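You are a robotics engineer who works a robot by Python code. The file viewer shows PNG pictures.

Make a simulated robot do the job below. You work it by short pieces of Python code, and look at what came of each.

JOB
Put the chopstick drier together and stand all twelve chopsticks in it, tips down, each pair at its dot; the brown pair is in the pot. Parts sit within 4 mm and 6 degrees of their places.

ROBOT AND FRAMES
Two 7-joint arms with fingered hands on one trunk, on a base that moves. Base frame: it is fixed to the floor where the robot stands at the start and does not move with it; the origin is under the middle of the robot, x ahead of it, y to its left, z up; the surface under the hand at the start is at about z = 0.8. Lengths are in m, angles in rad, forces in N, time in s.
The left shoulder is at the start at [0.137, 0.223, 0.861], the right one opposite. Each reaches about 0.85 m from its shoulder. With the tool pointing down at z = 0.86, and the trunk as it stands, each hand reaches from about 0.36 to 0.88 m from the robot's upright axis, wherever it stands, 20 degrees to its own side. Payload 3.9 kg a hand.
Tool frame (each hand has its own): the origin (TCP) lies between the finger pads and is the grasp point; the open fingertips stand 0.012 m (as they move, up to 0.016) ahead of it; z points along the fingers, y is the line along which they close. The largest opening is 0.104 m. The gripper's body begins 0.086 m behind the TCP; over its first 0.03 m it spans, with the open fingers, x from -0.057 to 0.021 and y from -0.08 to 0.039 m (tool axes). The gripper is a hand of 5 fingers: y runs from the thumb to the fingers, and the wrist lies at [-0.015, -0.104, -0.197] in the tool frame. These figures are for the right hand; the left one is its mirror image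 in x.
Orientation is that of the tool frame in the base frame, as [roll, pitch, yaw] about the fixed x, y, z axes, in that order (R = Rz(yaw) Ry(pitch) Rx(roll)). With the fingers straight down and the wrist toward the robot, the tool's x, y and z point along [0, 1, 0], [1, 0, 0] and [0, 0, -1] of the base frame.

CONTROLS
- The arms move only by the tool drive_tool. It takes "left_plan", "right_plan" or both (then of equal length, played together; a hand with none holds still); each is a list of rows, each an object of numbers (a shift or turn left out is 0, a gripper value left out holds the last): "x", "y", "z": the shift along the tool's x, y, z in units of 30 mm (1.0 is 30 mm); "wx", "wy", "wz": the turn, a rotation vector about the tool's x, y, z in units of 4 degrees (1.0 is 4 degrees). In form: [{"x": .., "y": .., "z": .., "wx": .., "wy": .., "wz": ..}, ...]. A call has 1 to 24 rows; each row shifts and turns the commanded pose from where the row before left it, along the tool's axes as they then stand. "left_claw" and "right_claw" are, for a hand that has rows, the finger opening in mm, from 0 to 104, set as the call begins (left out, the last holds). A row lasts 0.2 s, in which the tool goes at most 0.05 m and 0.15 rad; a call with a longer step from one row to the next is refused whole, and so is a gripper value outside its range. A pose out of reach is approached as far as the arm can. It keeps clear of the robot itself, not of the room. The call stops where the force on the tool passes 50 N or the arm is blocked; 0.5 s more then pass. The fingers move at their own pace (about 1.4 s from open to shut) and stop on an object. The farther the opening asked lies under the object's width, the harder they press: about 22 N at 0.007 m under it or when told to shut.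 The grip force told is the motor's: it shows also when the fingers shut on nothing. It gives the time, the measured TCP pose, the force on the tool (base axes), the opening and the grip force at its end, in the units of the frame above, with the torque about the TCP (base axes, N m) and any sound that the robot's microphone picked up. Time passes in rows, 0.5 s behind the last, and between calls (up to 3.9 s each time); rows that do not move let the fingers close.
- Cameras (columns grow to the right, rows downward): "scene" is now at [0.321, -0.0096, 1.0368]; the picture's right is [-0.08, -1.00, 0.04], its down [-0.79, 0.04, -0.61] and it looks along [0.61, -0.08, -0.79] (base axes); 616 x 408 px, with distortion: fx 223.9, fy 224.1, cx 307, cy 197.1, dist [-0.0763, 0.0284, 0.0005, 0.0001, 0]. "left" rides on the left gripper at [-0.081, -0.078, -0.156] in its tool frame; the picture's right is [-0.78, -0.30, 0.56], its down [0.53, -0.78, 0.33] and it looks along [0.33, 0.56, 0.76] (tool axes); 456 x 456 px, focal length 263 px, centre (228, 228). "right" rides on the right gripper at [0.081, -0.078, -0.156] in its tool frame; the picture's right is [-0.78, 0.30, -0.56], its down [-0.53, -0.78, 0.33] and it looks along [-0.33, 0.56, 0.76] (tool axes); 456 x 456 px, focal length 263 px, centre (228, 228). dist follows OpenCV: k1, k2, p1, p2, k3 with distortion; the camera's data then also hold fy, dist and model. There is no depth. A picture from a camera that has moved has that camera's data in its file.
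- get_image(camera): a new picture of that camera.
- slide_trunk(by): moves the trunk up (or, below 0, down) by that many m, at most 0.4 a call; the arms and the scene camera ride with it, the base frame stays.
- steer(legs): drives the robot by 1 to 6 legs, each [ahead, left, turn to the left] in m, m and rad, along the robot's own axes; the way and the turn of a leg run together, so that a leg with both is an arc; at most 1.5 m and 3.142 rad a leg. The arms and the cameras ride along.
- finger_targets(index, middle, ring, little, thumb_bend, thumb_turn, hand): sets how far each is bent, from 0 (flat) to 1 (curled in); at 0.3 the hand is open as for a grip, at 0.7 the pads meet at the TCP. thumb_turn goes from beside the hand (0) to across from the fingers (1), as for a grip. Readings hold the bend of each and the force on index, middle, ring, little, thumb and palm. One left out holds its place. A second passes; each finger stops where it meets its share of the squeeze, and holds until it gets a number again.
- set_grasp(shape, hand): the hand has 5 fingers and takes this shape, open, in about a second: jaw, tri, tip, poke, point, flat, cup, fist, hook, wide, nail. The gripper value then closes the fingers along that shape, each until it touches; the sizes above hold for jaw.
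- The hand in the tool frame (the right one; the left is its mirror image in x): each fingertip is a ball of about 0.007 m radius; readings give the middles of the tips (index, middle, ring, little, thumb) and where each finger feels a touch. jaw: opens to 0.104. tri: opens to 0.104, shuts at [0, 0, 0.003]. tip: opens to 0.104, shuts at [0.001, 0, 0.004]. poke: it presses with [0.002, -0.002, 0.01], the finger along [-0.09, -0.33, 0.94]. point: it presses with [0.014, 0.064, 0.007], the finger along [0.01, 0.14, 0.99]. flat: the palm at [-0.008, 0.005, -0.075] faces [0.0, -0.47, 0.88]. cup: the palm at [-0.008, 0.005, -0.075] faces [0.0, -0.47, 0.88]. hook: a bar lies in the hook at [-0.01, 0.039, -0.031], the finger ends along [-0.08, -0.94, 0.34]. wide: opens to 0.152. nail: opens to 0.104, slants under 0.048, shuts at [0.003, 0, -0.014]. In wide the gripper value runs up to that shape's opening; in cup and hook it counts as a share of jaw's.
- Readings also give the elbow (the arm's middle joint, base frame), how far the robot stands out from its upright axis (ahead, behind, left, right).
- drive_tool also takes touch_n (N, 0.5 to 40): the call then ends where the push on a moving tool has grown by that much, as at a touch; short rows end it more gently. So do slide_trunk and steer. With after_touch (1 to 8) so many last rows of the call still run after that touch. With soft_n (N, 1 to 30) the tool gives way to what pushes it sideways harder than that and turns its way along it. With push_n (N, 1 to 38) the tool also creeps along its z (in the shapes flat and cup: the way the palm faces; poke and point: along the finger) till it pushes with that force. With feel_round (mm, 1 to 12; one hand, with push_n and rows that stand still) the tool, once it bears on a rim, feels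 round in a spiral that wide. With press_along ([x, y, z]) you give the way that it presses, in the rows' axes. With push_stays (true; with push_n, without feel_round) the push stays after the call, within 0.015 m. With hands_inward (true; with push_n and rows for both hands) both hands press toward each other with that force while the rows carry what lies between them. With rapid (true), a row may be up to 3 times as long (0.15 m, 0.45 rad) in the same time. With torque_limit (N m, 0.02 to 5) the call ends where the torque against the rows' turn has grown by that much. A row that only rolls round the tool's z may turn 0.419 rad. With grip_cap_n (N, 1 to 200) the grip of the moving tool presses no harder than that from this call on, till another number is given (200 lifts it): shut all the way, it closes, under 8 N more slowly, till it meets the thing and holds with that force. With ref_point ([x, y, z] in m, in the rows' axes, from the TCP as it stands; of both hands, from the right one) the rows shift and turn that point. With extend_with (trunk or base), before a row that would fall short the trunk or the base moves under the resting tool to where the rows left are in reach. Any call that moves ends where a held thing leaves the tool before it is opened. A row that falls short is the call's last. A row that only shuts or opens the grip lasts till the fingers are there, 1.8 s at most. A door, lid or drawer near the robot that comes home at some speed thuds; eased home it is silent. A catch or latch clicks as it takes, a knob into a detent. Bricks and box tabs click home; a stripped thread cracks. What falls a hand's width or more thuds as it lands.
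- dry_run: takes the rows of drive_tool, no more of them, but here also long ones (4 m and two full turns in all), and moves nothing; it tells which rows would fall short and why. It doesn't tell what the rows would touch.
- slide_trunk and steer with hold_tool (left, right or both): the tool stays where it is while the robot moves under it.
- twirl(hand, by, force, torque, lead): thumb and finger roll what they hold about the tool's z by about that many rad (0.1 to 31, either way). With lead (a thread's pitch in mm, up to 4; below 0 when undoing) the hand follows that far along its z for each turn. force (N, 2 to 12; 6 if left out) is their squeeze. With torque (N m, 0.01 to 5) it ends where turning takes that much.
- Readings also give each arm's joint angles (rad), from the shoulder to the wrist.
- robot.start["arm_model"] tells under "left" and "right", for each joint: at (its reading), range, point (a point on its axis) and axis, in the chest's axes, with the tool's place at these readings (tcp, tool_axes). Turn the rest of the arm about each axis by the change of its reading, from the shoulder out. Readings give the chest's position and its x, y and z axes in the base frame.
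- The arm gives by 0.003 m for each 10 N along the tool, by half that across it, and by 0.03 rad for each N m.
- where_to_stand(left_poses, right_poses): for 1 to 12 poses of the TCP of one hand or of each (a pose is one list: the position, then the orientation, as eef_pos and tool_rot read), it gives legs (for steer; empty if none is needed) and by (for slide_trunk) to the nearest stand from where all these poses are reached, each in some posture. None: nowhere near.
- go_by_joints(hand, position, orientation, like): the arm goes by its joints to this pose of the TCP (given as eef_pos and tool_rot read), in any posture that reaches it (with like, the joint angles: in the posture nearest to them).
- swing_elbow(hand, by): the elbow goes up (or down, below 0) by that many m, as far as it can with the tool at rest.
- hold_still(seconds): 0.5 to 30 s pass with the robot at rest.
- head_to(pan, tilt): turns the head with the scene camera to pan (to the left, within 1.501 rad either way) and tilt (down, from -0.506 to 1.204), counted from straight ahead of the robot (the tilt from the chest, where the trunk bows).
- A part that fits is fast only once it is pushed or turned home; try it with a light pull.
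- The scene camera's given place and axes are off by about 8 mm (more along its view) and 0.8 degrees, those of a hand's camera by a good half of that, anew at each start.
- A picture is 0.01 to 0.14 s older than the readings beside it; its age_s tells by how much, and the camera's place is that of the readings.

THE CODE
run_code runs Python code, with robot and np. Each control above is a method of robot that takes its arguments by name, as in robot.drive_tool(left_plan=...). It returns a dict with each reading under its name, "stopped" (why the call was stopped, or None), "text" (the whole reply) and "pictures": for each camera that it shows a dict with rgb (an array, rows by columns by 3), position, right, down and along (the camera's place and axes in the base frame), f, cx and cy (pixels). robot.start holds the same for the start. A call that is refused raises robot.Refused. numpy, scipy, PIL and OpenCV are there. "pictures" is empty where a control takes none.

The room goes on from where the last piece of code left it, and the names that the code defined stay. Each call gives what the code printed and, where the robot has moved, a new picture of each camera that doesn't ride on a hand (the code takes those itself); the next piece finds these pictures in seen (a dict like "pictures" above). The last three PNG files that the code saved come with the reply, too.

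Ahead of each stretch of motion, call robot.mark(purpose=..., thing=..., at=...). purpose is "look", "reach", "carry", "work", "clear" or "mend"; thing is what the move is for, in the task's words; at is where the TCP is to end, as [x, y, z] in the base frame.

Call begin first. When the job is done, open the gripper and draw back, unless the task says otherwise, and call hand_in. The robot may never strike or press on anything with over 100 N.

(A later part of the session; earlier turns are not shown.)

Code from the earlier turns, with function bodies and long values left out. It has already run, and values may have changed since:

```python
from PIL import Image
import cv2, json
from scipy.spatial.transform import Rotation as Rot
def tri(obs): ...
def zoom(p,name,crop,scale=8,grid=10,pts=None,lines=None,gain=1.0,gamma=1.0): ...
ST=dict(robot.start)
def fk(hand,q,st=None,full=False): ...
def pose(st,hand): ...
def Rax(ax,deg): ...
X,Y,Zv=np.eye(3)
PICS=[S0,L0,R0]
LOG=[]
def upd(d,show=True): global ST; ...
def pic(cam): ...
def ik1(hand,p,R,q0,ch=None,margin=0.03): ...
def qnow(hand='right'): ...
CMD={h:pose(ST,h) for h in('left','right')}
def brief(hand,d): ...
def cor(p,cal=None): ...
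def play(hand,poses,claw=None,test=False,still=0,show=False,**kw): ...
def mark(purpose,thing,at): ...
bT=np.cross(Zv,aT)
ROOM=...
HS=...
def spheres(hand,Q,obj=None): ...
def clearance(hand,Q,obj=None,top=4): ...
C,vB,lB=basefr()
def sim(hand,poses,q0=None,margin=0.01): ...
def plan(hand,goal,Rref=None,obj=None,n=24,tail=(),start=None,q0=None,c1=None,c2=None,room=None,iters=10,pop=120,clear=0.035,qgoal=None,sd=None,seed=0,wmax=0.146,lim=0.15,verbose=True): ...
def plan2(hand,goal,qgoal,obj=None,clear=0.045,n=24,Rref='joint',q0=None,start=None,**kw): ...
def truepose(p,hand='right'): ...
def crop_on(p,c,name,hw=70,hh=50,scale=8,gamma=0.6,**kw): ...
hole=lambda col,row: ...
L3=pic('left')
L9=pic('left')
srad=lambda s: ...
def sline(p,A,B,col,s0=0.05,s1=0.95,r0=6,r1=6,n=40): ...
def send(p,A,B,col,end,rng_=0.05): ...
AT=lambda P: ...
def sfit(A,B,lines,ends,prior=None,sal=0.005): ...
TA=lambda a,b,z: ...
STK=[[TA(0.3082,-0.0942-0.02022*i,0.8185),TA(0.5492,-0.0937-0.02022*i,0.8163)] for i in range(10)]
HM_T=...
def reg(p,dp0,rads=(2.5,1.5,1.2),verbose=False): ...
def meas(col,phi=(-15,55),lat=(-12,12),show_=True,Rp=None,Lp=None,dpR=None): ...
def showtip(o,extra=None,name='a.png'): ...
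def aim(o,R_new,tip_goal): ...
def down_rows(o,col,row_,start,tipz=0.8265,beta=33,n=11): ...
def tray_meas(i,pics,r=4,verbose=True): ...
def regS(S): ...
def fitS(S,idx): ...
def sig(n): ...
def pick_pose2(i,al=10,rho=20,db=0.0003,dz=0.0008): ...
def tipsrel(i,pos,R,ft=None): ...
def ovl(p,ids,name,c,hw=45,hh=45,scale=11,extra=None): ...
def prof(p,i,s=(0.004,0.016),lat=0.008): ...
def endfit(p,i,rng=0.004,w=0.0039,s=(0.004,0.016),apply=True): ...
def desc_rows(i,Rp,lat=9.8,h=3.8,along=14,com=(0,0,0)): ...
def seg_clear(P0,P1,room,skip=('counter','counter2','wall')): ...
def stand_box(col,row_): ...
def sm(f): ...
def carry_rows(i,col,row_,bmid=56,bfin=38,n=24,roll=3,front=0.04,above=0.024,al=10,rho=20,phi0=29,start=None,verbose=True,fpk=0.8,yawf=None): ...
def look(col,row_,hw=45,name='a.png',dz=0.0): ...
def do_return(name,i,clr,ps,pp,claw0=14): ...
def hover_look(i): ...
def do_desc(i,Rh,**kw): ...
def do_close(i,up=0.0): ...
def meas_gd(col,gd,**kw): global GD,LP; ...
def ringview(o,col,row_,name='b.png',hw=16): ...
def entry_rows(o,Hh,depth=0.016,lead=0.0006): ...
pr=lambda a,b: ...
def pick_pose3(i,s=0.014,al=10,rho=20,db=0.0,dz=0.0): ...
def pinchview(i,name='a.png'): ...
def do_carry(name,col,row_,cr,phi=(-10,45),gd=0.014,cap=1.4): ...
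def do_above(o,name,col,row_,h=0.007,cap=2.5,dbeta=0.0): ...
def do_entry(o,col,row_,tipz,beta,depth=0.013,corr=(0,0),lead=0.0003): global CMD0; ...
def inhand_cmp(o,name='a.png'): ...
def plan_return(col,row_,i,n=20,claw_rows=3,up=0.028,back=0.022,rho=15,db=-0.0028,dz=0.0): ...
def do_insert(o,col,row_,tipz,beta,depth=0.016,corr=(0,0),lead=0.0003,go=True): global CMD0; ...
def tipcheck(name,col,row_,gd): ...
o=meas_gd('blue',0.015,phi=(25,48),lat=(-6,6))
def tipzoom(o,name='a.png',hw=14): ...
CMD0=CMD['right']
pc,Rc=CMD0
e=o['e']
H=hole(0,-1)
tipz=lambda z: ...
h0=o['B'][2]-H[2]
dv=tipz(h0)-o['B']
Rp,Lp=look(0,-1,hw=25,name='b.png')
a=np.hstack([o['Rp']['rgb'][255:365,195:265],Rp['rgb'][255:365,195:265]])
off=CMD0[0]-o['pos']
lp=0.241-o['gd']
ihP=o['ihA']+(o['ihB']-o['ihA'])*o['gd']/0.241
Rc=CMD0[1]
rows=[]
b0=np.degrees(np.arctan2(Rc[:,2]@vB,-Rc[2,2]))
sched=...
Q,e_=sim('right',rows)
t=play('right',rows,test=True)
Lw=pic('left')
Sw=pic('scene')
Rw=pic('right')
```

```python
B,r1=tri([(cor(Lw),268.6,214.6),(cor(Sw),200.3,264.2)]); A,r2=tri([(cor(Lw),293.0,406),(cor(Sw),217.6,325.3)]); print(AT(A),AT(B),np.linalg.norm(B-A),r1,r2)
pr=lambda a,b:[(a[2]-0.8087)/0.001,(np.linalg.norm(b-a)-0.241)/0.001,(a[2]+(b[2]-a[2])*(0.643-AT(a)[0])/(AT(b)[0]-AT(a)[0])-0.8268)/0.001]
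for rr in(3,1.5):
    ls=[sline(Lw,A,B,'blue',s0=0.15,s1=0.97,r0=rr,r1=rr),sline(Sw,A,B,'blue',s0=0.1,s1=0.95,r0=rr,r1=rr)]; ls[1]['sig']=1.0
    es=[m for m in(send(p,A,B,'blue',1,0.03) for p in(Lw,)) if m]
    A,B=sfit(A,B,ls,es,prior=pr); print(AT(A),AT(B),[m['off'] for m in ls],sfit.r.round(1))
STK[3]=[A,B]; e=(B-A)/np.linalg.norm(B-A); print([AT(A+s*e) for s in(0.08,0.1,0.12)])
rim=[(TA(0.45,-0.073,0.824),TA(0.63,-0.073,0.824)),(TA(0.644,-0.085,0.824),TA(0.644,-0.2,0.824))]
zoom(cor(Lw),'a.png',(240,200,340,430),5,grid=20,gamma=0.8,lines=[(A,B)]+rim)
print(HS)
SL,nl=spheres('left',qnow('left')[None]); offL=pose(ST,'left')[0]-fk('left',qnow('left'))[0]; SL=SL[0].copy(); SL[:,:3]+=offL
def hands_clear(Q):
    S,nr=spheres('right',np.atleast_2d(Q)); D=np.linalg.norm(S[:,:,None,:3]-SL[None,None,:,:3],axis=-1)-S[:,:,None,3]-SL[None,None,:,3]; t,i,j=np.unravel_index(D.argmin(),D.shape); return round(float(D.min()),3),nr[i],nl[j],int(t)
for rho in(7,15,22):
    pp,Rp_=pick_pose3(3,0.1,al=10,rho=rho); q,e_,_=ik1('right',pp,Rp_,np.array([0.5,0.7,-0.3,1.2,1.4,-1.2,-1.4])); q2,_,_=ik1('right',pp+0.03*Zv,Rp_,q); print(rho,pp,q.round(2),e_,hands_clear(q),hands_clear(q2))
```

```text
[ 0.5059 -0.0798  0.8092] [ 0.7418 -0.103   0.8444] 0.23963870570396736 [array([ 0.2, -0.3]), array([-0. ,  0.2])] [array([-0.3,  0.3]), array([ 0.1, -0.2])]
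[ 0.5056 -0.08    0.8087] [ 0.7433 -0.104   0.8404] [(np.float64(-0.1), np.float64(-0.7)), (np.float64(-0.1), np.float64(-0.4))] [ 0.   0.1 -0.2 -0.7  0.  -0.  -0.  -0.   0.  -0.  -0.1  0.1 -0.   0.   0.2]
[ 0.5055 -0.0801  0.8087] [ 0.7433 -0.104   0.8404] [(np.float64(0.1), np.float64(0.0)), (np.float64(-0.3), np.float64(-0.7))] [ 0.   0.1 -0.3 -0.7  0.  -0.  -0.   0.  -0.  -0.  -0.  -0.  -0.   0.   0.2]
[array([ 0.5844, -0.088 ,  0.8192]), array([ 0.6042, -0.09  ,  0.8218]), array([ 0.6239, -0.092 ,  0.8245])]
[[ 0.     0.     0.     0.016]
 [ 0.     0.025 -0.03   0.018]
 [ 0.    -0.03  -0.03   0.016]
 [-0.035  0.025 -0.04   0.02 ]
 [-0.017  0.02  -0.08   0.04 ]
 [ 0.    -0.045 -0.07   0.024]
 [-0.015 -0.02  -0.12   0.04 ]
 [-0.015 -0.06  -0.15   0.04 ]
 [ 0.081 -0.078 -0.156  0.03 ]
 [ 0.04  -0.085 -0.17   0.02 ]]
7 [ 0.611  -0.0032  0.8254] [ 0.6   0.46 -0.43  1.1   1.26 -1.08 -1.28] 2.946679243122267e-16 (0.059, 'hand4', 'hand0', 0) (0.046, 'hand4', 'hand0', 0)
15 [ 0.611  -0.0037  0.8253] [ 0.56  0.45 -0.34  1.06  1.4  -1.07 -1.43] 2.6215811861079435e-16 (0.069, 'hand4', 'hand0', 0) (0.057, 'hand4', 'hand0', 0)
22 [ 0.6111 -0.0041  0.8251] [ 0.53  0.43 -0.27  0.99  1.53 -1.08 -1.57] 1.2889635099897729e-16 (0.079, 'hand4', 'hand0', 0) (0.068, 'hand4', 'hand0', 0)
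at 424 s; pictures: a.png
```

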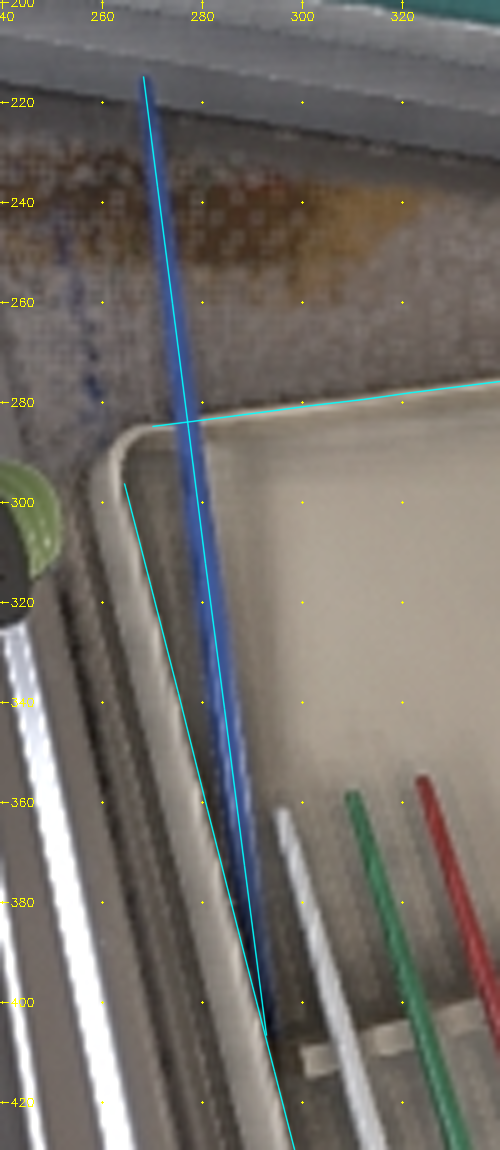

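```python
pp,Rp_=pick_pose3(3,0.112,al=16,rho=12,db=-0.0015); hov=(pp+0.022*Zv,Rp_)
qg,_,_=ik1('right',*hov,np.array([0.56,0.45,-0.34,1.06,1.4,-1.07,-1.43]))
ROOM['lefthand']=(np.eye(3),np.array([0.585,0.135,1.0]),np.array([0.05,0.055,0.06]))
ps=plan2('right',hov,qg,None,clear=0.04,n=14); Q=plan.last[4]; print(hands_clear(Q),clearance('right',Q,None,5)); t=play('right',ps,test=True)
if 'every row' in t and hands_clear(Q)[0]>0.025:
    mark('mend','blue chopstick',pp); d=play('right',ps,claw=8)
    Rh=pic('right'); pos,R=truepose(Rh); print(tipsrel(3,pos,R).tolist(),ST['right_fingertips'][0],ST['right_fingertips'][4])
    for i,s_ in((3,(0.07,0.095)),(3,(0.02,0.04)),(0,(0.2,0.23)),(1,(0.2,0.23))): endfit(Rh,i,rng=0.003,w=0.0036 if i==3 else 0.002,s=s_,apply=False)
    crop_on(Rh,STK[3][0]+0.6*(pp-STK[3][0]),'a.png',hw=100,hh=70,scale=5,lines=[tuple(STK[i]) for i in range(4)]+rim)
    Lp=pic('left'); Lp['dp']=Lw['dp'].copy(); zoom(cor(Lp),'b.png',(220,220,400,420),5,grid=20,gamma=0.8,lines=[tuple(STK[3])],pts=[pos+R@np.array(ST['right_fingertips'][k]) for k in(0,4)])
```

```text
cost 0.38 {'err': 0.0, 'margin': 0.769, 'dp': 0.029, 'dw': 0.052, 'dq': 0.097, 'length': 0.291, 'turn': 0.416, 'clear': 0.008} q end [ 0.51  0.42 -0.25  1.21  1.2  -1.08 -1.35] x [-0.08 -0.01 -0.12  0.09  0.    0.1   0.03 -0.06  0.01 -0.18]
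   tcp [[0.79, 0.01, 1.06], [0.74, 0.0, 0.98], [0.69, -0.0, 0.93], [0.63, -0.0, 0.86]] elbow z [1.14 1.08 1.06 1.04 1.01] [(0.008, 'counter', 'hand0', 13), (0.017, 's0b', 'hand0', 0), (0.018, 's2f', 'hand2', 0)]
(0.047, 'hand4', 'hand0', 11) [(0.008, 'counter', 'hand0', 13), (0.017, 's0b', 'hand0', 0), (0.018, 's2f', 'hand2', 0), (0.021, 's1b', 'hand0', 0), (0.035, 'lefthand', 'hand4', 10)]
14 rows: every row is in reach
t 428.4 stopped None pos [ 0.6213 -0.0036  0.8493] err [-0.0013  0.0009  0.0004] rot err [-0.     0.001  0.001] F [0.4, 0.8, 0.0] T [0.0, -0.03, 0.01] open 0.0 grip 0.0
   q [0.515, 0.424, -0.248, 1.201, 1.21, -1.082, -1.358] elbow [0.3115, -0.2826, 1.013] ff [0.0, 0.0, 0.1, 0.0, 0.0, 0.0]
   >> right joints allow a turn about the tool's z of: [1.396, -1.92]
[[114.3, 8.3, 22.4], [114.1, -12.1, 20.1]] [0.0007, 0.0092, 0.0048] [0.0, -0.0113, 0.0029]
3 blue perp 0.1 half width 3.9 -> left 0.1 mm score 3.1
3 blue perp -0.9 half width 4.0 -> left -1.1 mm score 6.6
0 white perp -0.6 half width 2.4 -> left -0.7 mm score 6.2
1 green perp -0.8 half width 1.8 -> left -0.9 mm score 4.0
at 430 s; pictures: scene, a.png, b.png
```

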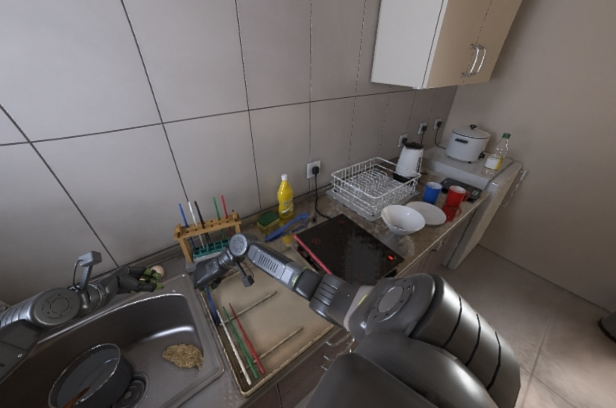

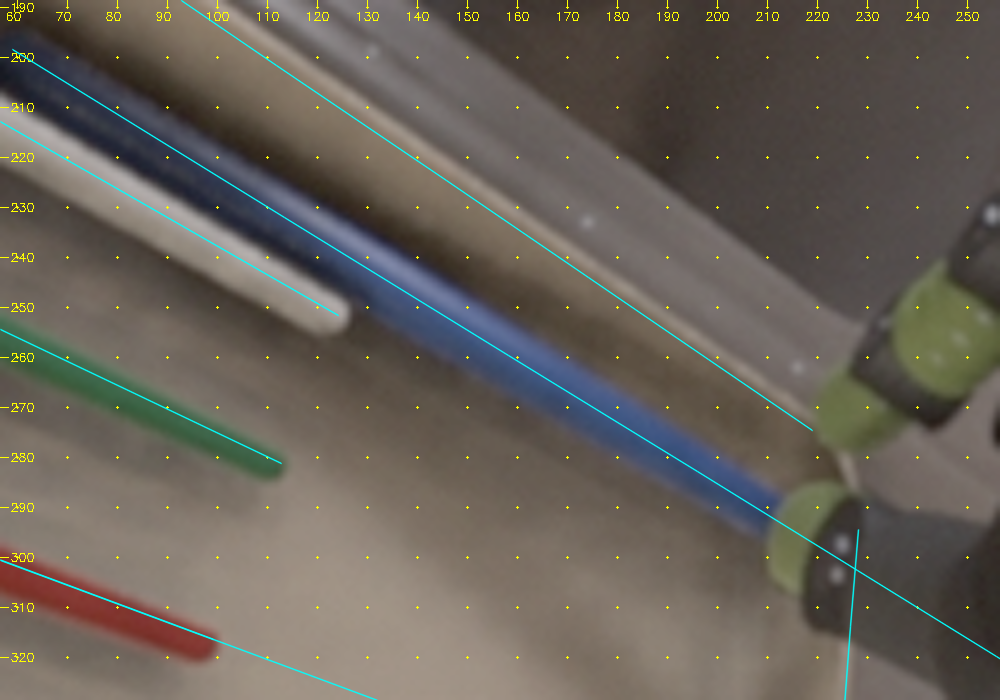

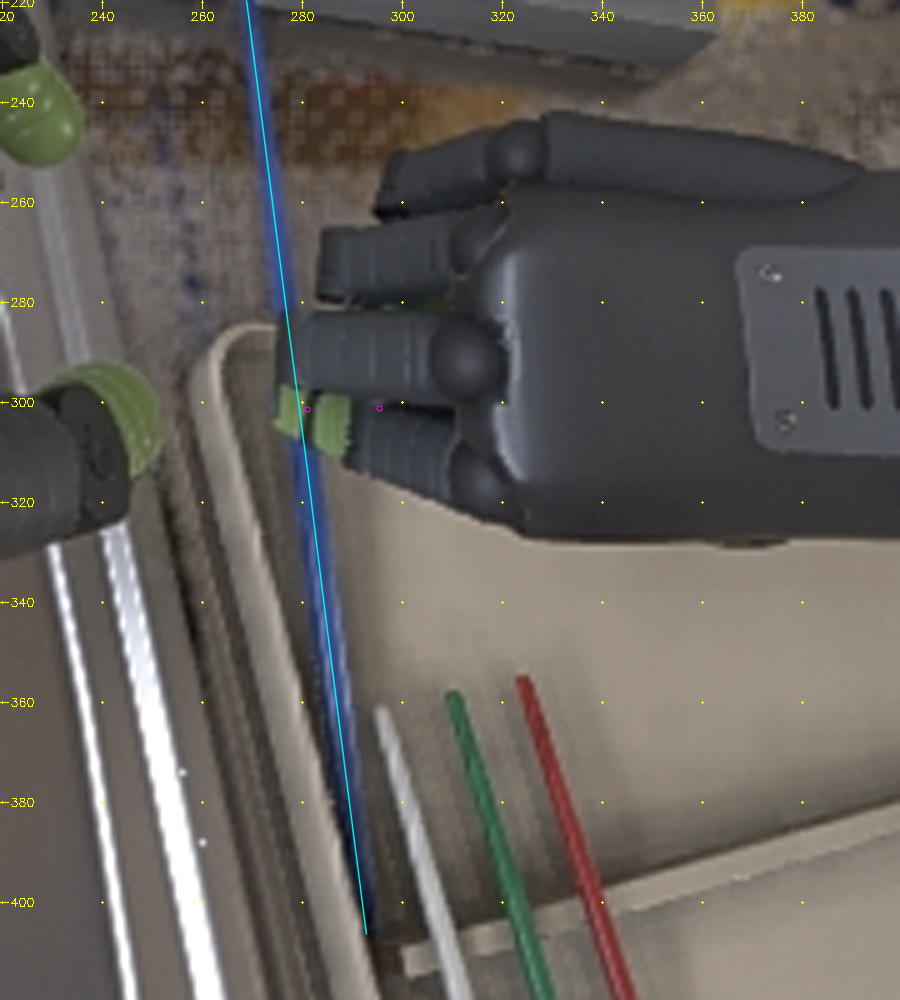

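```python
Rp=pic('right')
ims=[zoom(cor(p),None,(200,215,300,320),6,grid=0,gamma=0.6) for p in(PICS[[k for k,p in enumerate(PICS) if p['cam']=='right' and abs(p['st']['time']-407.6)<0.05][0]],Rp)]
Image.fromarray(np.hstack(ims)).save('a.png')
print([k for k in LOG[-1].keys() if 'right' in k])
for l in LOG[-14:]: print(l['time'],l['right_opening'],l['right_grasp_force'],l.get('right_finger bends',l.get('right_bend')),l['right_fingertips'][0],l['right_fingertips'][4])
print(Rp['st'].keys())
```

```text
['right_eef_pos', 'right_tool_rot', 'right_force', 'right_wrist_torque', 'right_opening', 'right_grasp_force', 'right_shape', 'right_bend', 'right_finger forces', 'right_fingertips', 'right_joint angles', 'right_elbow', "right joints allow a turn about the tool's z of"]
387.8 0.0061 0.0 [0.66, 0.93, 0.95, 0.96, 0.67, 1.0] [0.0006, 0.011, 0.0047] [0.0, -0.0124, 0.0031]
389.3 0.001 3.1 [0.68, 0.97, 0.98, 0.99, 0.69, 1.0] [0.0005, 0.0069, 0.0047] [0.0004, -0.0104, 0.0027]
395.1 0.002 1.5 [0.67, 0.95, 0.97, 0.98, 0.68, 1.0] [0.0009, 0.0085, 0.005] [0.001, -0.0108, 0.0035]
396.3 0.0009 2.0 [0.67, 0.96, 0.98, 0.99, 0.69, 1.0] [0.0009, 0.0085, 0.005] [0.0012, -0.0101, 0.0039]
400.0 0.0009 2.5 [0.67, 0.96, 0.98, 0.99, 0.69, 1.0] [0.0009, 0.0085, 0.005] [-0.0004, -0.0101, 0.0028]
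402.6 0.0107 0.0 [0.64, 0.93, 0.95, 0.96, 0.66, 1.0] [-0.0002, 0.0136, 0.0043] [0.0003, -0.0142, 0.0026]
407.6 0.0062 0.0 [0.66, 0.93, 0.95, 0.96, 0.67, 1.0] [0.0008, 0.0115, 0.0035] [0.0004, -0.0121, 0.0032]
409.5 0.0061 0.0 [0.66, 0.93, 0.95, 0.96, 0.67, 1.0] [0.0008, 0.0115, 0.0035] [0.0004, -0.0121, 0.0032]
410.9 0.0 2.6 [0.66, 0.97, 0.98, 0.99, 0.69, 1.0] [0.0001, 0.0052, 0.004] [0.0, -0.0116, 0.0041]
416.8 0.0 1.2 [0.66, 0.95, 0.97, 0.98, 0.69, 1.0] [0.0001, 0.0052, 0.004] [0.0, -0.0116, 0.0041]
419.5 0.0 1.1 [0.66, 0.95, 0.97, 0.98, 0.69, 1.0] [0.0001, 0.0052, 0.004] [0.0, -0.0116, 0.0041]
421.2 0.0 0.7 [0.66, 0.95, 0.97, 0.97, 0.69, 1.0] [0.0001, 0.0052, 0.004] [0.0, -0.0116, 0.0041]
424.4 0.0 0.9 [0.68, 0.94, 0.97, 0.97, 0.7, 1.0] [0.0022, 0.0045, 0.0037] [0.0006, -0.0074, 0.0025]
428.4 0.0 0.0 [0.62, 0.93, 0.95, 0.96, 0.68, 1.0] [0.0007, 0.0092, 0.0048] [0.0, -0.0113, 0.0029]
dict_keys(['stopped', 'time', 'left_eef_pos', 'left_tool_rot', 'left_force', 'left_wrist_torque', 'left_opening', 'left_grasp_force', 'left_shape', 'left_bend', 'left_finger forces', 'left_fingertips', 'left_joint angles', 'left_elbow', 'right_eef_pos', 'right_tool_rot', 'right_force', 'right_wrist_torque', 'right_opening', 'right_grasp_force', 'right_shape', 'right_bend', 'right_finger forces', 'right_fingertips', 'right_joint angles', 'right_elbow', 'trunk travel left (down, up)', 'robot x, y, heading', 'stands out', 'chest position', 'chest axes', 'head pan, tilt', "right joints allow a turn about the tool's z of", 'left_mean force', 'right_mean force', 'right_touch', 'stopped in row 6 (right hand)', 'stopped in row 9 (right hand)', 'stopped in row 7 (right hand)', 'stopped in row 8 (right hand)', 'stopped in row 14 (right hand)', 'stopped in row 10 (right hand)', "left joints allow a turn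 about the tool's z of", 'stopped in row 11 (right hand)', 'stopped in row 5 (right hand)', 'heard'])
at 432 s; pictures: a.png
```

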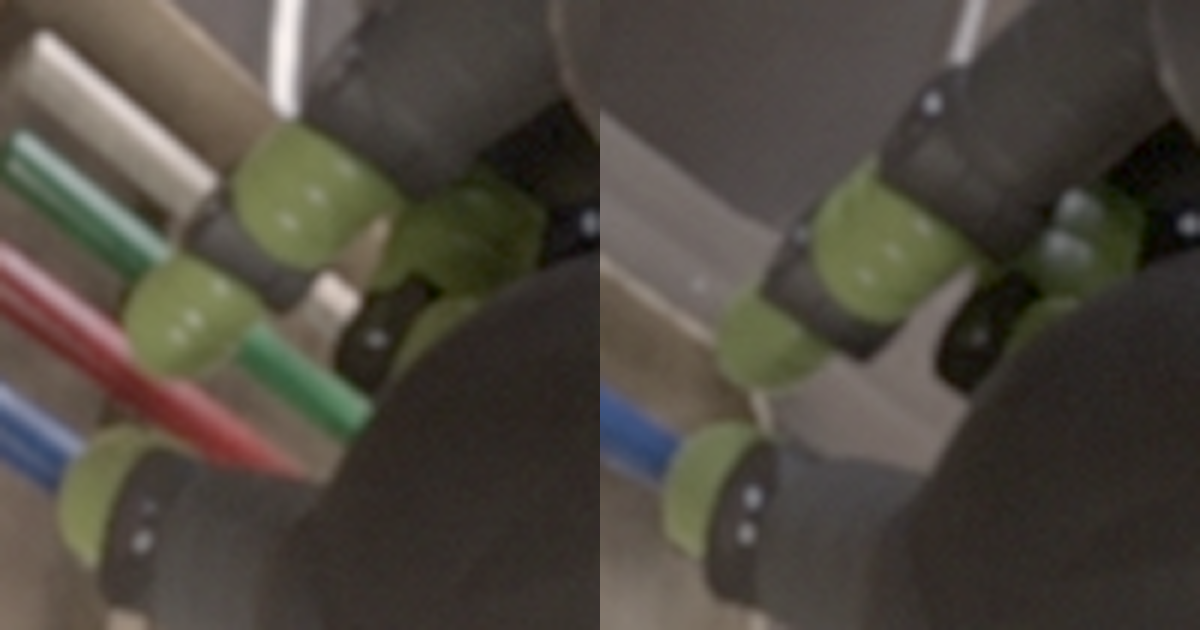

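```python
mark('mend','blue chopstick',pp)
d=robot.set_grasp(shape='tip',hand='right'); upd(d,False); brief('right',d); print(ST['right_bend'],ST['right_fingertips'][0],ST['right_fingertips'][4])
d=play('right',[],claw=8,still=7,grip_cap_n=4); print(ST['right_bend'],ST['right_fingertips'][0],ST['right_fingertips'][4])
Rh=pic('right'); pos,R=truepose(Rh); print(tipsrel(3,pos,R).tolist())
Image.fromarray(np.hstack([ims[0],zoom(cor(Rh),None,(200,215,300,320),6,grid=0,gamma=0.6)])).save('a.png')
for i,s_ in((3,(0.07,0.095)),(3,(0.045,0.07)),(0,(0.2,0.23)),(1,(0.2,0.23))): endfit(Rh,i,rng=0.003,w=0.0036 if i==3 else 0.002,s=s_,apply=False)
```

```text
t 433.2 stopped None pos [ 0.6217 -0.0035  0.8489] err [-0.0009  0.001  -0.    ] rot err [-0.     0.001  0.001] F [-0.6, 0.0, 0.0] T [0.02, 0.0, 0.01] open 0.079 grip 0.1
   q [0.517, 0.422, -0.248, 1.197, 1.211, -1.082, -1.361] elbow [0.3173, -0.2817, 1.0112] ff [0.0, 0.1, 0.0, 0.0, 0.1, 0.0]
[0.4, 0.93, 0.95, 0.96, 0.42, 0.99] [-0.0002, 0.0457, 0.0037] [0.0005, -0.0459, 0.0029]
t 436.4 stopped None pos [ 0.6217 -0.0035  0.8489] err [-0.0009  0.001  -0.    ] rot err [-0.     0.001  0.001] F [-0.2, 0.2, 0.5] T [-0.01, -0.03, 0.03] open 0.0101 grip 3.9
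   q [0.515, 0.422, -0.248, 1.197, 1.211, -1.082, -1.361] elbow [0.3173, -0.2817, 1.0112] ff [0.0, 0.0, 0.0, 0.0, 0.1, 0.1]
   >> right joints allow a turn about the tool's z of: [1.396, -1.92]
[0.71, 0.98, 1.0, 1.0, 0.66, 1.0] [0.002, 0.0051, 0.0016] [0.0017, -0.0101, 0.0018]
[[112.7, 4.0, 24.2], [112.6, -10.8, 20.9]]
3 blue perp 0.3 half width 3.9 -> left 0.4 mm score 3.2
3 blue perp -0.2 half width 4.0 -> left -0.2 mm score 4.0
0 white perp -0.3 half width 2.4 -> left -0.4 mm score 6.3
1 green perp -0.6 half width 1.8 -> left -0.7 mm score 4.0
at 436 s; pictures: scene, a.png
```

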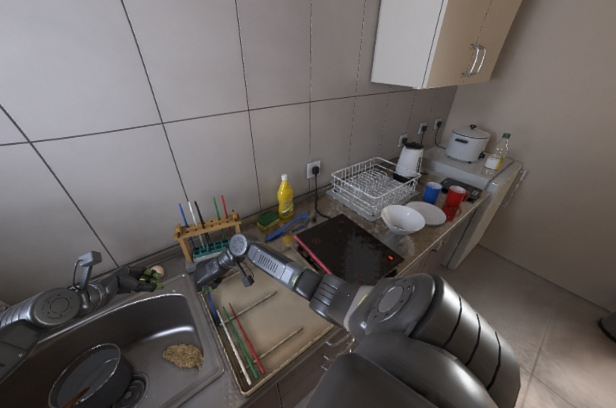

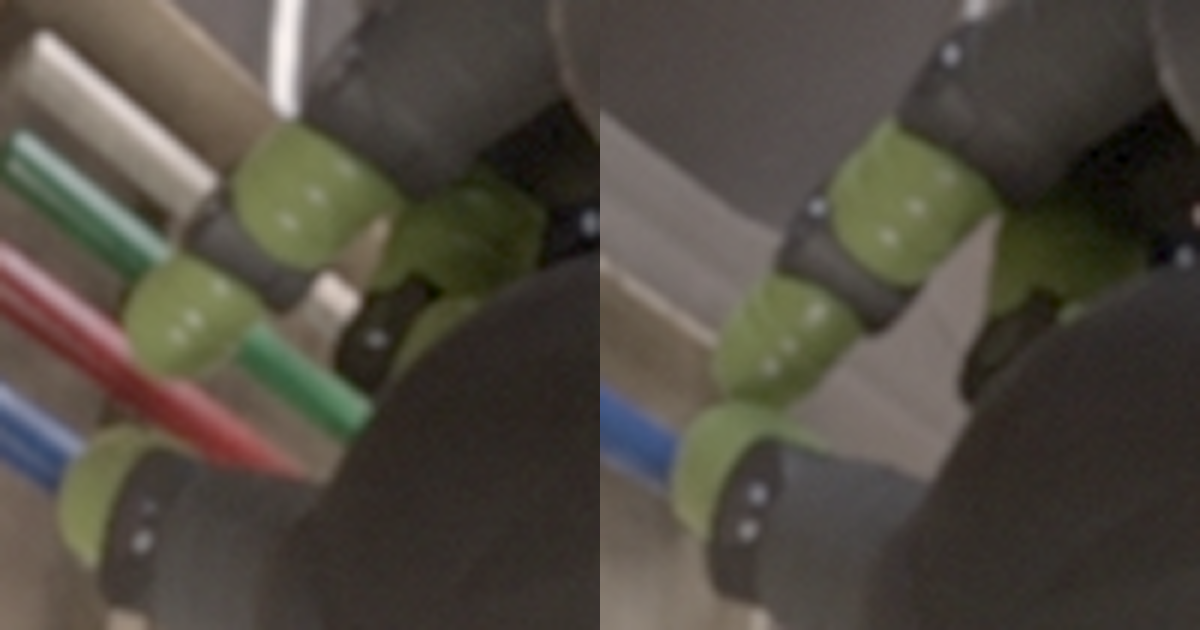

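```python
Rp0=pic('right')
d=play('right',[],claw=16,still=3); print(ST['right_bend'],ST['right_fingertips'][0],ST['right_fingertips'][4])
Rh=pic('right'); pos,R=truepose(Rh); print(tipsrel(3,pos,R).tolist())
Image.fromarray(np.hstack([zoom(cor(p),None,(200,215,300,320),6,grid=0,gamma=0.6) for p in(Rp0,Rh)])).save('a.png')
```

```text
t 437.9 stopped None pos [ 0.6217 -0.0035  0.8489] err [-0.0009  0.001  -0.    ] rot err [-0.     0.001  0.001] F [-0.9, 0.1, 0.1] T [-0.03, 0.01, 0.01] open 0.0168 grip 0.1
   q [0.517, 0.422, -0.248, 1.197, 1.211, -1.082, -1.361] elbow [0.3173, -0.2817, 1.0112] ff [0.0, 0.0, 0.0, 0.1, 0.0, 0.0]
   >> right joints allow a turn about the tool's z of: [1.396, -1.92]
[0.63, 0.93, 0.95, 0.96, 0.63, 1.0] [0.0011, 0.0149, 0.0041] [0.0003, -0.0158, 0.0032]
[[114.2, 14.0, 23.9], [114.0, -16.2, 18.5]]
at 438 s; pictures: scene, a.png
```

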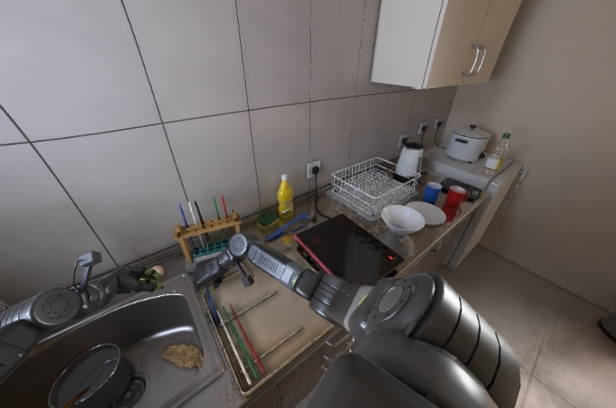

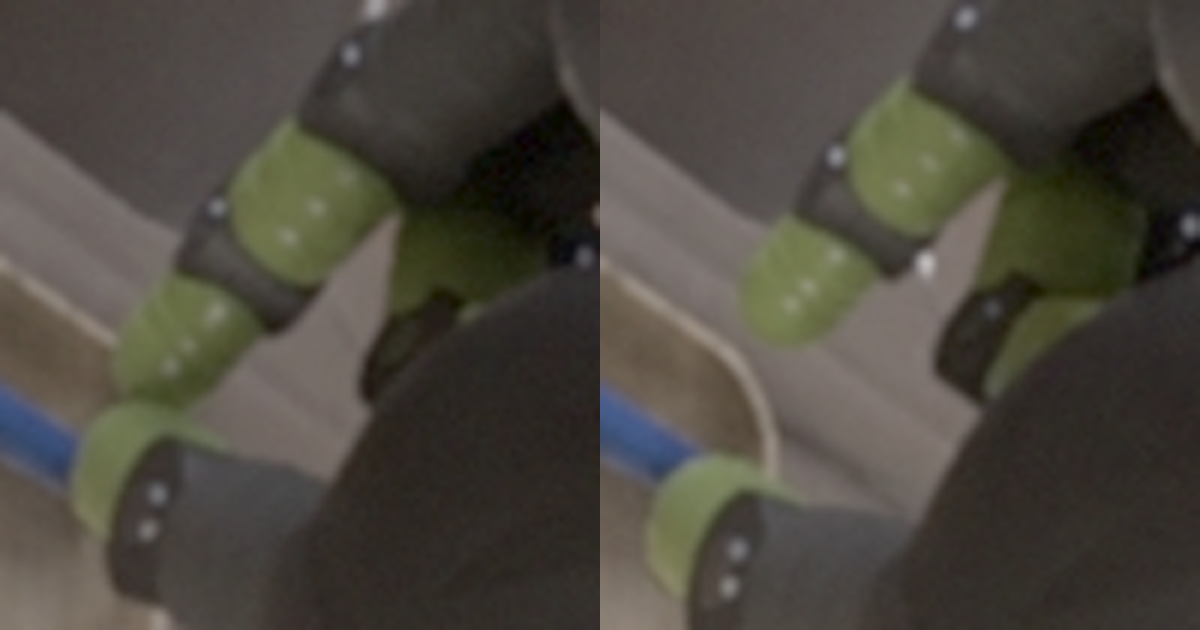

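```python
ds=desc_rows(3,Rh,lat=9.8,h=2.0,along=112,com=(0,0,0)); d=play('right',ds,touch_n=2.5); print(d.get('right_touch'))
Rp=pic('right'); pos,R=truepose(Rp); print(tipsrel(3,pos,R).tolist())
if not d['stopped'] and d.get('right_touch') is None:
    d=play('right',[],claw=0,still=5,grip_cap_n=4); print(ST['right_bend'])
    pinchview(3,'b.png'); Rp=pic('right')
crop_on(Rp,STK[3][0]+0.6*(pp-STK[3][0]),'a.png',hw=100,hh=70,scale=5,lines=[tuple(STK[i]) for i in range(4)]+rim)
Lp=pic('left'); Lp['dp']=Lw['dp'].copy(); zoom(cor(Lp),'c.png',(220,200,400,420),4,grid=20,gamma=0.8,lines=[tuple(STK[3])]);
```

```text
shift [ -2.2  -4.2 -21.9] thumb then [111.8 -20.4  -3.4]
t 439.3 stopped None pos [ 0.6224 -0.0099  0.8276] err [-0.0011 -0.0013  0.0007] rot err [0.    0.003 0.001] F [-0.3, 0.1, -0.4] T [0.01, 0.01, 0.0] open 0.0168 grip 0.0
   q [0.51, 0.41, -0.243, 1.131, 1.232, -1.056, -1.433] elbow [0.3126, -0.2768, 1.0108] ff [0.0, 0.0, 0.0, 0.0, 0.1, 0.1]
   >> right joints allow a turn about the tool's z of: [1.396, -1.745]
None
[[112.0, 9.9, 4.0], [111.8, -20.4, -1.4]]
t 441.0 stopped None pos [ 0.6223 -0.01    0.8276] err [-0.0012 -0.0014  0.0007] rot err [-0.     0.001  0.001] F [-0.1, -0.2, 0.1] T [-0.01, 0.01, 0.01] open 0.0034 grip 3.7
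   q [0.51, 0.41, -0.243, 1.133, 1.23, -1.054, -1.433] elbow [0.3103, -0.2776, 1.0107] ff [3.6, 0.1, 0.1, 0.0, 3.6, 0.0]
   >> right joints allow a turn about the tool's z of: [1.396, -1.745]
[0.69, 0.98, 0.99, 1.0, 0.68, 1.0]
[0.0009 0.0073 0.0039] [ 0.0001 -0.01    0.0031] [[111.8, 2.3, 2.5], [112.1, -14.8, -0.2]] [[0.0011, 0.0015, 0.0042], None, None, None, [0.0003, -0.0044, 0.0024]]
at 441 s; pictures: scene, b.png, a.png, c.png
```

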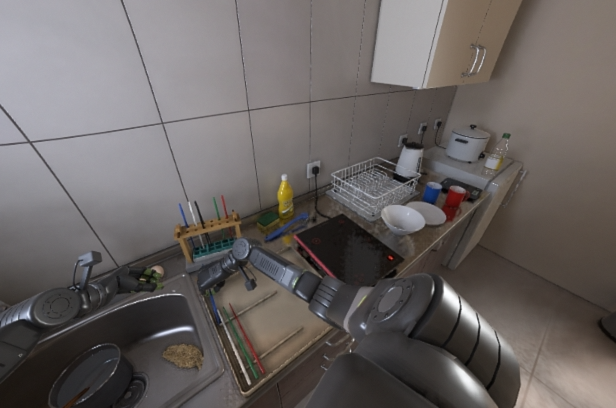

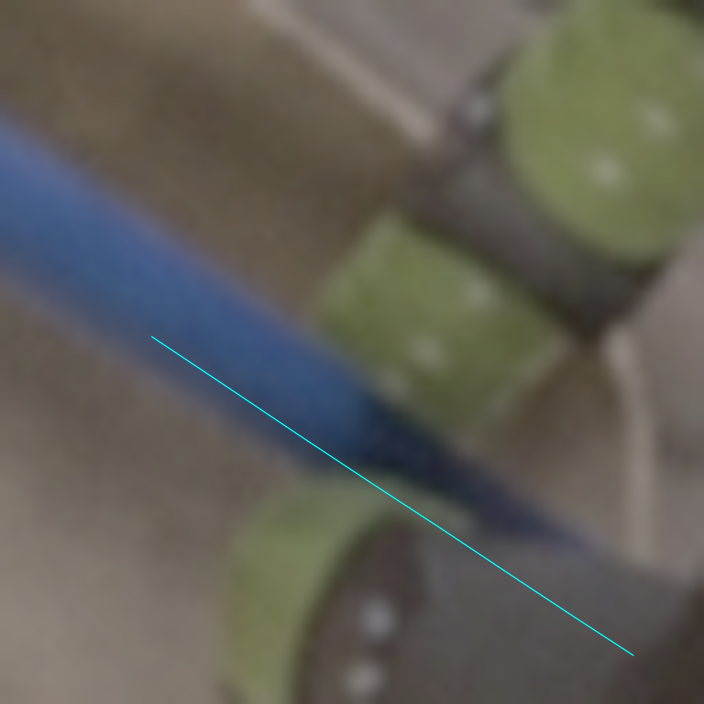

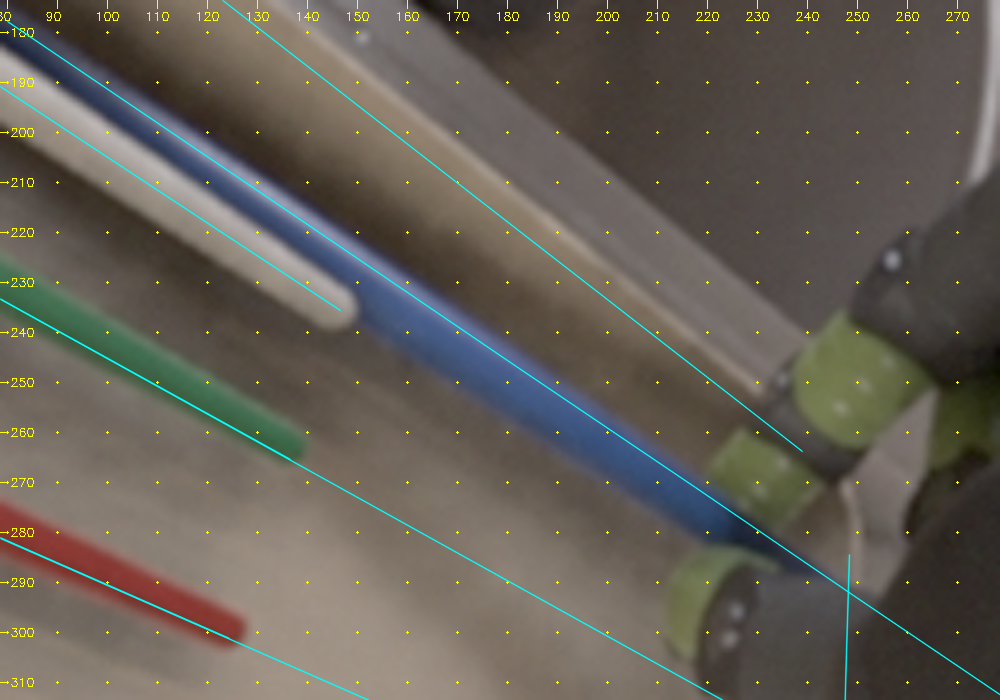

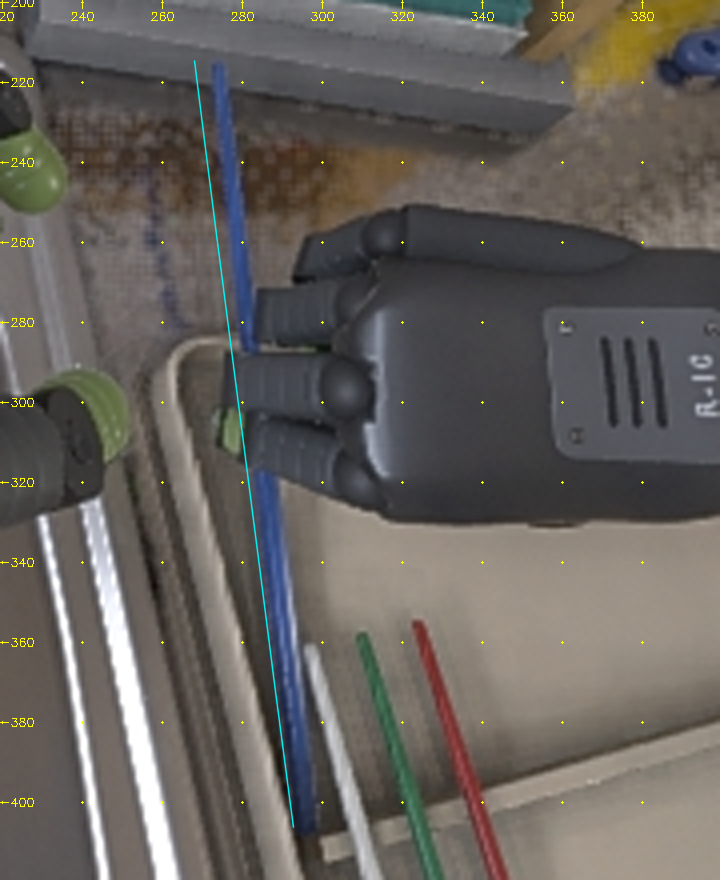

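```python
A0=STK[3][0]-0.0035*bT; B0=STK[3][1]-0.009*bT
A1=TA(0.311,-0.180,0.8190); B1=TA(0.552,-0.178,0.8168)
e0=(B0-A0)/np.linalg.norm(B0-A0); e1=(B1-A1)/np.linalg.norm(B1-A1); rv=np.cross(e0,e1); rv*=np.arcsin(np.linalg.norm(rv))/np.linalg.norm(rv)
pc,Rc=CMD['right']; m0=A0+0.112*e0; m1=A1+0.112*e1; rows=[]
for f,g,hh,lf in((0,0.0,0.002,0.002),(0,0.1,0.010,0.003),(0.02,0.35,0.022,0.002),(0.1,0.6,0.03,0),(0.24,0.85,0.033,0),(0.42,1,0.033,0),(0.6,1,0.03,0),(0.77,1,0.024,0),(0.9,1,0.017,0),(0.98,1,0.009,0),(1,1,0.003,0),(1,1,0.0,0)):
    dR=Rot.from_rotvec(g*rv).as_matrix(); m=m0+f*(m1-m0)+hh*Zv+lf*bT; rows.append((m+dR@(pc-m0),dR@Rc)); print(AT(m+dR@(A0-m0)),AT(m+dR@(B0-m0)))
Q,e_=sim('right',rows); print(e_.max(),Q[-1].round(2),hands_clear(Q))
mark('mend','blue chopstick',rows[-1][0]); d=play('right',rows); print(d.get('right_touch'))
STK[3]=[A1,B1]
Rp=pic('right'); crop_on(Rp,A1+0.05*e1,'a.png',hw=100,hh=70,scale=5,lines=[tuple(STK[i]) for i in range(4)])
Lp=pic('left'); Lp['masks']=[L3['masks'][0]]; reg(Lp,L9['dp'],(1.5,1.2)); zoom(cor(Lp),'b.png',(280,296,456,456),5,grid=20,gamma=0.9,lines=[tuple(STK[i]) for i in range(4)]);
```

```text
[ 0.5055 -0.0816  0.8107] [ 0.7433 -0.111   0.8424]
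[ 0.5052 -0.082   0.8202] [ 0.7437 -0.1083  0.8486]
[ 0.5006 -0.0883  0.836 ] [ 0.7407 -0.1067  0.8559]
[ 0.4847 -0.1005  0.8475] [ 0.7258 -0.1111  0.8589]
[ 0.4575 -0.1156  0.8537] [ 0.6991 -0.1183  0.8566]
[ 0.4228 -0.1325  0.8551] [ 0.6644 -0.1305  0.8529]
[ 0.3881 -0.1473  0.8512] [ 0.6297 -0.1452  0.8489]
[ 0.3553 -0.1612  0.8442] [ 0.5969 -0.1592  0.842 ]
[ 0.3303 -0.1718  0.8365] [ 0.5719 -0.1698  0.8343]
[ 0.3149 -0.1784  0.8281] [ 0.5564 -0.1764  0.8259]
[ 0.311 -0.18   0.822] [ 0.5526 -0.178   0.8198]
[ 0.311 -0.18   0.819] [ 0.5526 -0.178   0.8168]
7.933618625028514e-16 [-0.08  0.65 -0.04  1.74  1.41 -1.18 -1.34] (0.06, 'hand4', 'hand0', 2)
t 443.7 stopped None pos [ 0.4447 -0.117   0.8227] err [-0.0003  0.0001  0.0012] rot err [ 0.001 -0.     0.003] F [0.4, 0.6, 3.0] T [0.06, 0.03, -0.12] open 0.005 grip 3.5
   q [-0.079, 0.637, -0.028, 1.747, 1.4, -1.201, -1.333] elbow [0.1896, -0.405, 0.9983] ff [10.1, 0.0, 0.0, 0.1, 8.2, 0.0]
   >> right joints allow a turn about the tool's z of: [1.571, -3.665]
[[0.0047, 0.0069, 0.0043], None, None, None, [-0.0006, -0.0082, 0.0024]]
at 444 s; pictures: scene, a.png, b.png
```

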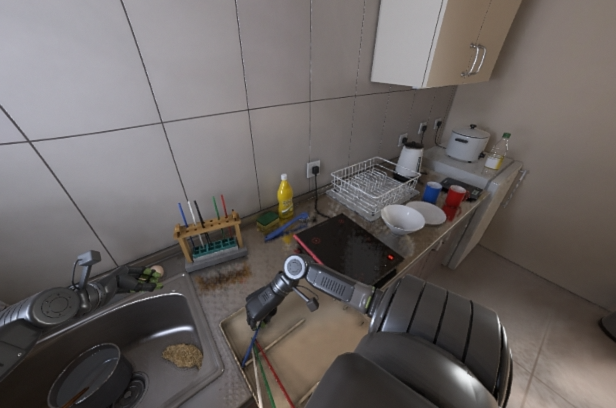

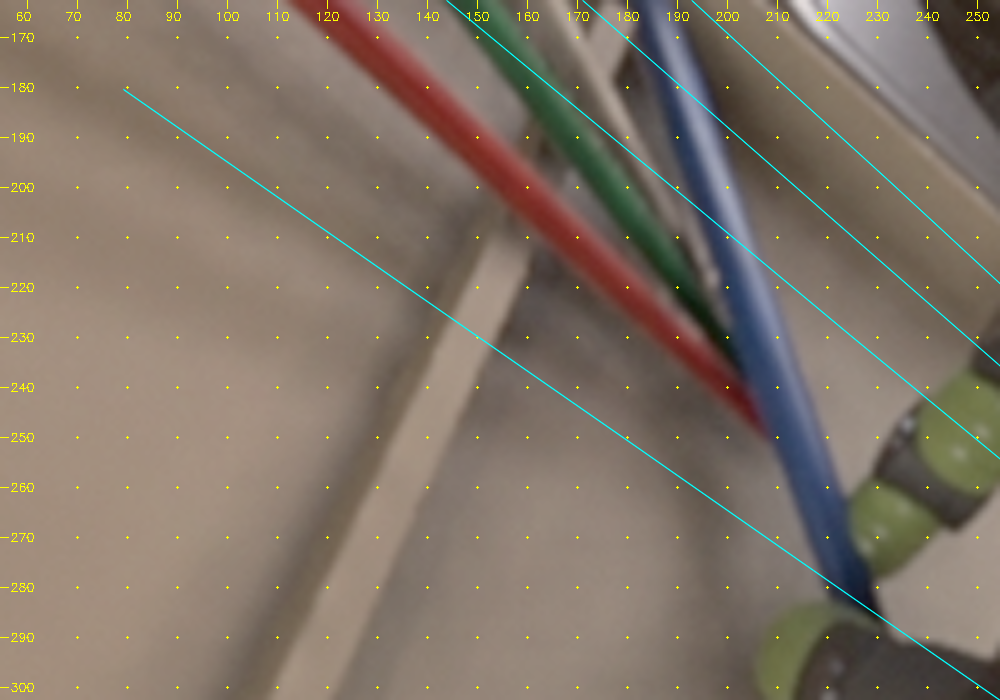

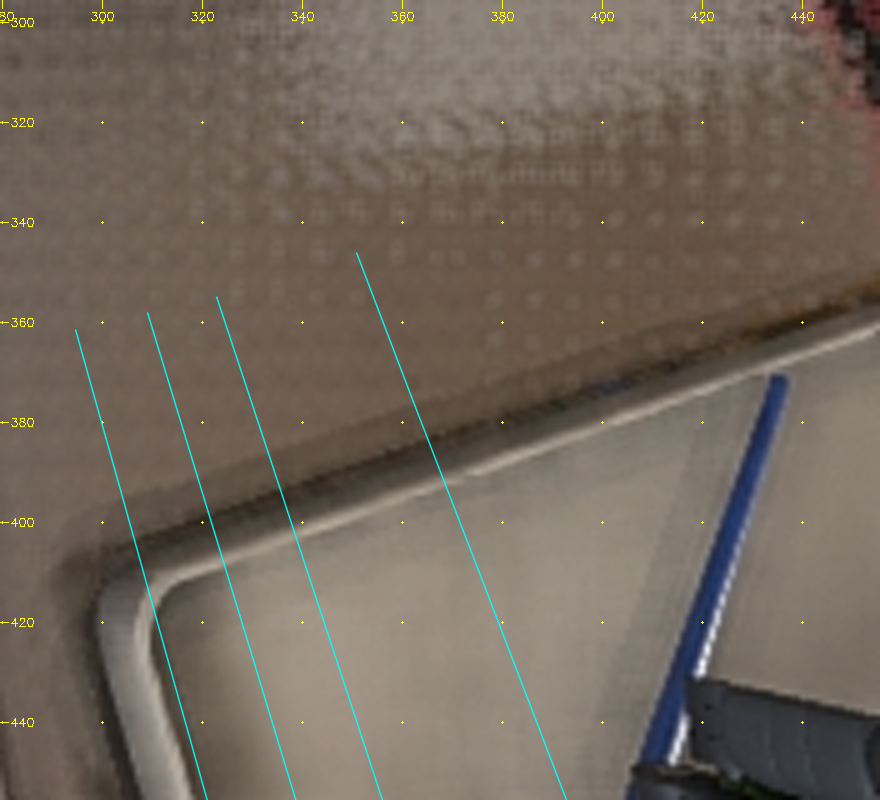

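```python
Lw=pic('left'); Sw=pic('scene'); Rw=pic('right'); regS(Sw); Lw['masks']=[L3['masks'][0]]; reg(Lw,L9['dp'],(1.5,1.2)); Rw['masks']=[HM_T]
zoom(cor(Sw),'a.png',(180,240,400,408),5,grid=20,gamma=0.7)
Image.fromarray(cv2.resize(((Rw['rgb']/255.)**0.7*255).astype(np.uint8),None,fx=2.4,fy=2.4,interpolation=cv2.INTER_CUBIC)).save('b.png')
Image.fromarray(cv2.resize(Lw['rgb'],None,fx=2,fy=2,interpolation=cv2.INTER_CUBIC)).save('c.png')
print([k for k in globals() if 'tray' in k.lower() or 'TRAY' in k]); print(ST['right_fingertips'],ST['stands out'])
```

```text
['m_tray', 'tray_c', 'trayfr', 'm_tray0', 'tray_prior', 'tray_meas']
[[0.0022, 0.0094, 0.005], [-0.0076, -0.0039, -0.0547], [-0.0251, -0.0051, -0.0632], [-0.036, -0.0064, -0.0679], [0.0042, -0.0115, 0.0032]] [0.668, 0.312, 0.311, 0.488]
at 444 s; pictures: a.png, b.png, c.png
```

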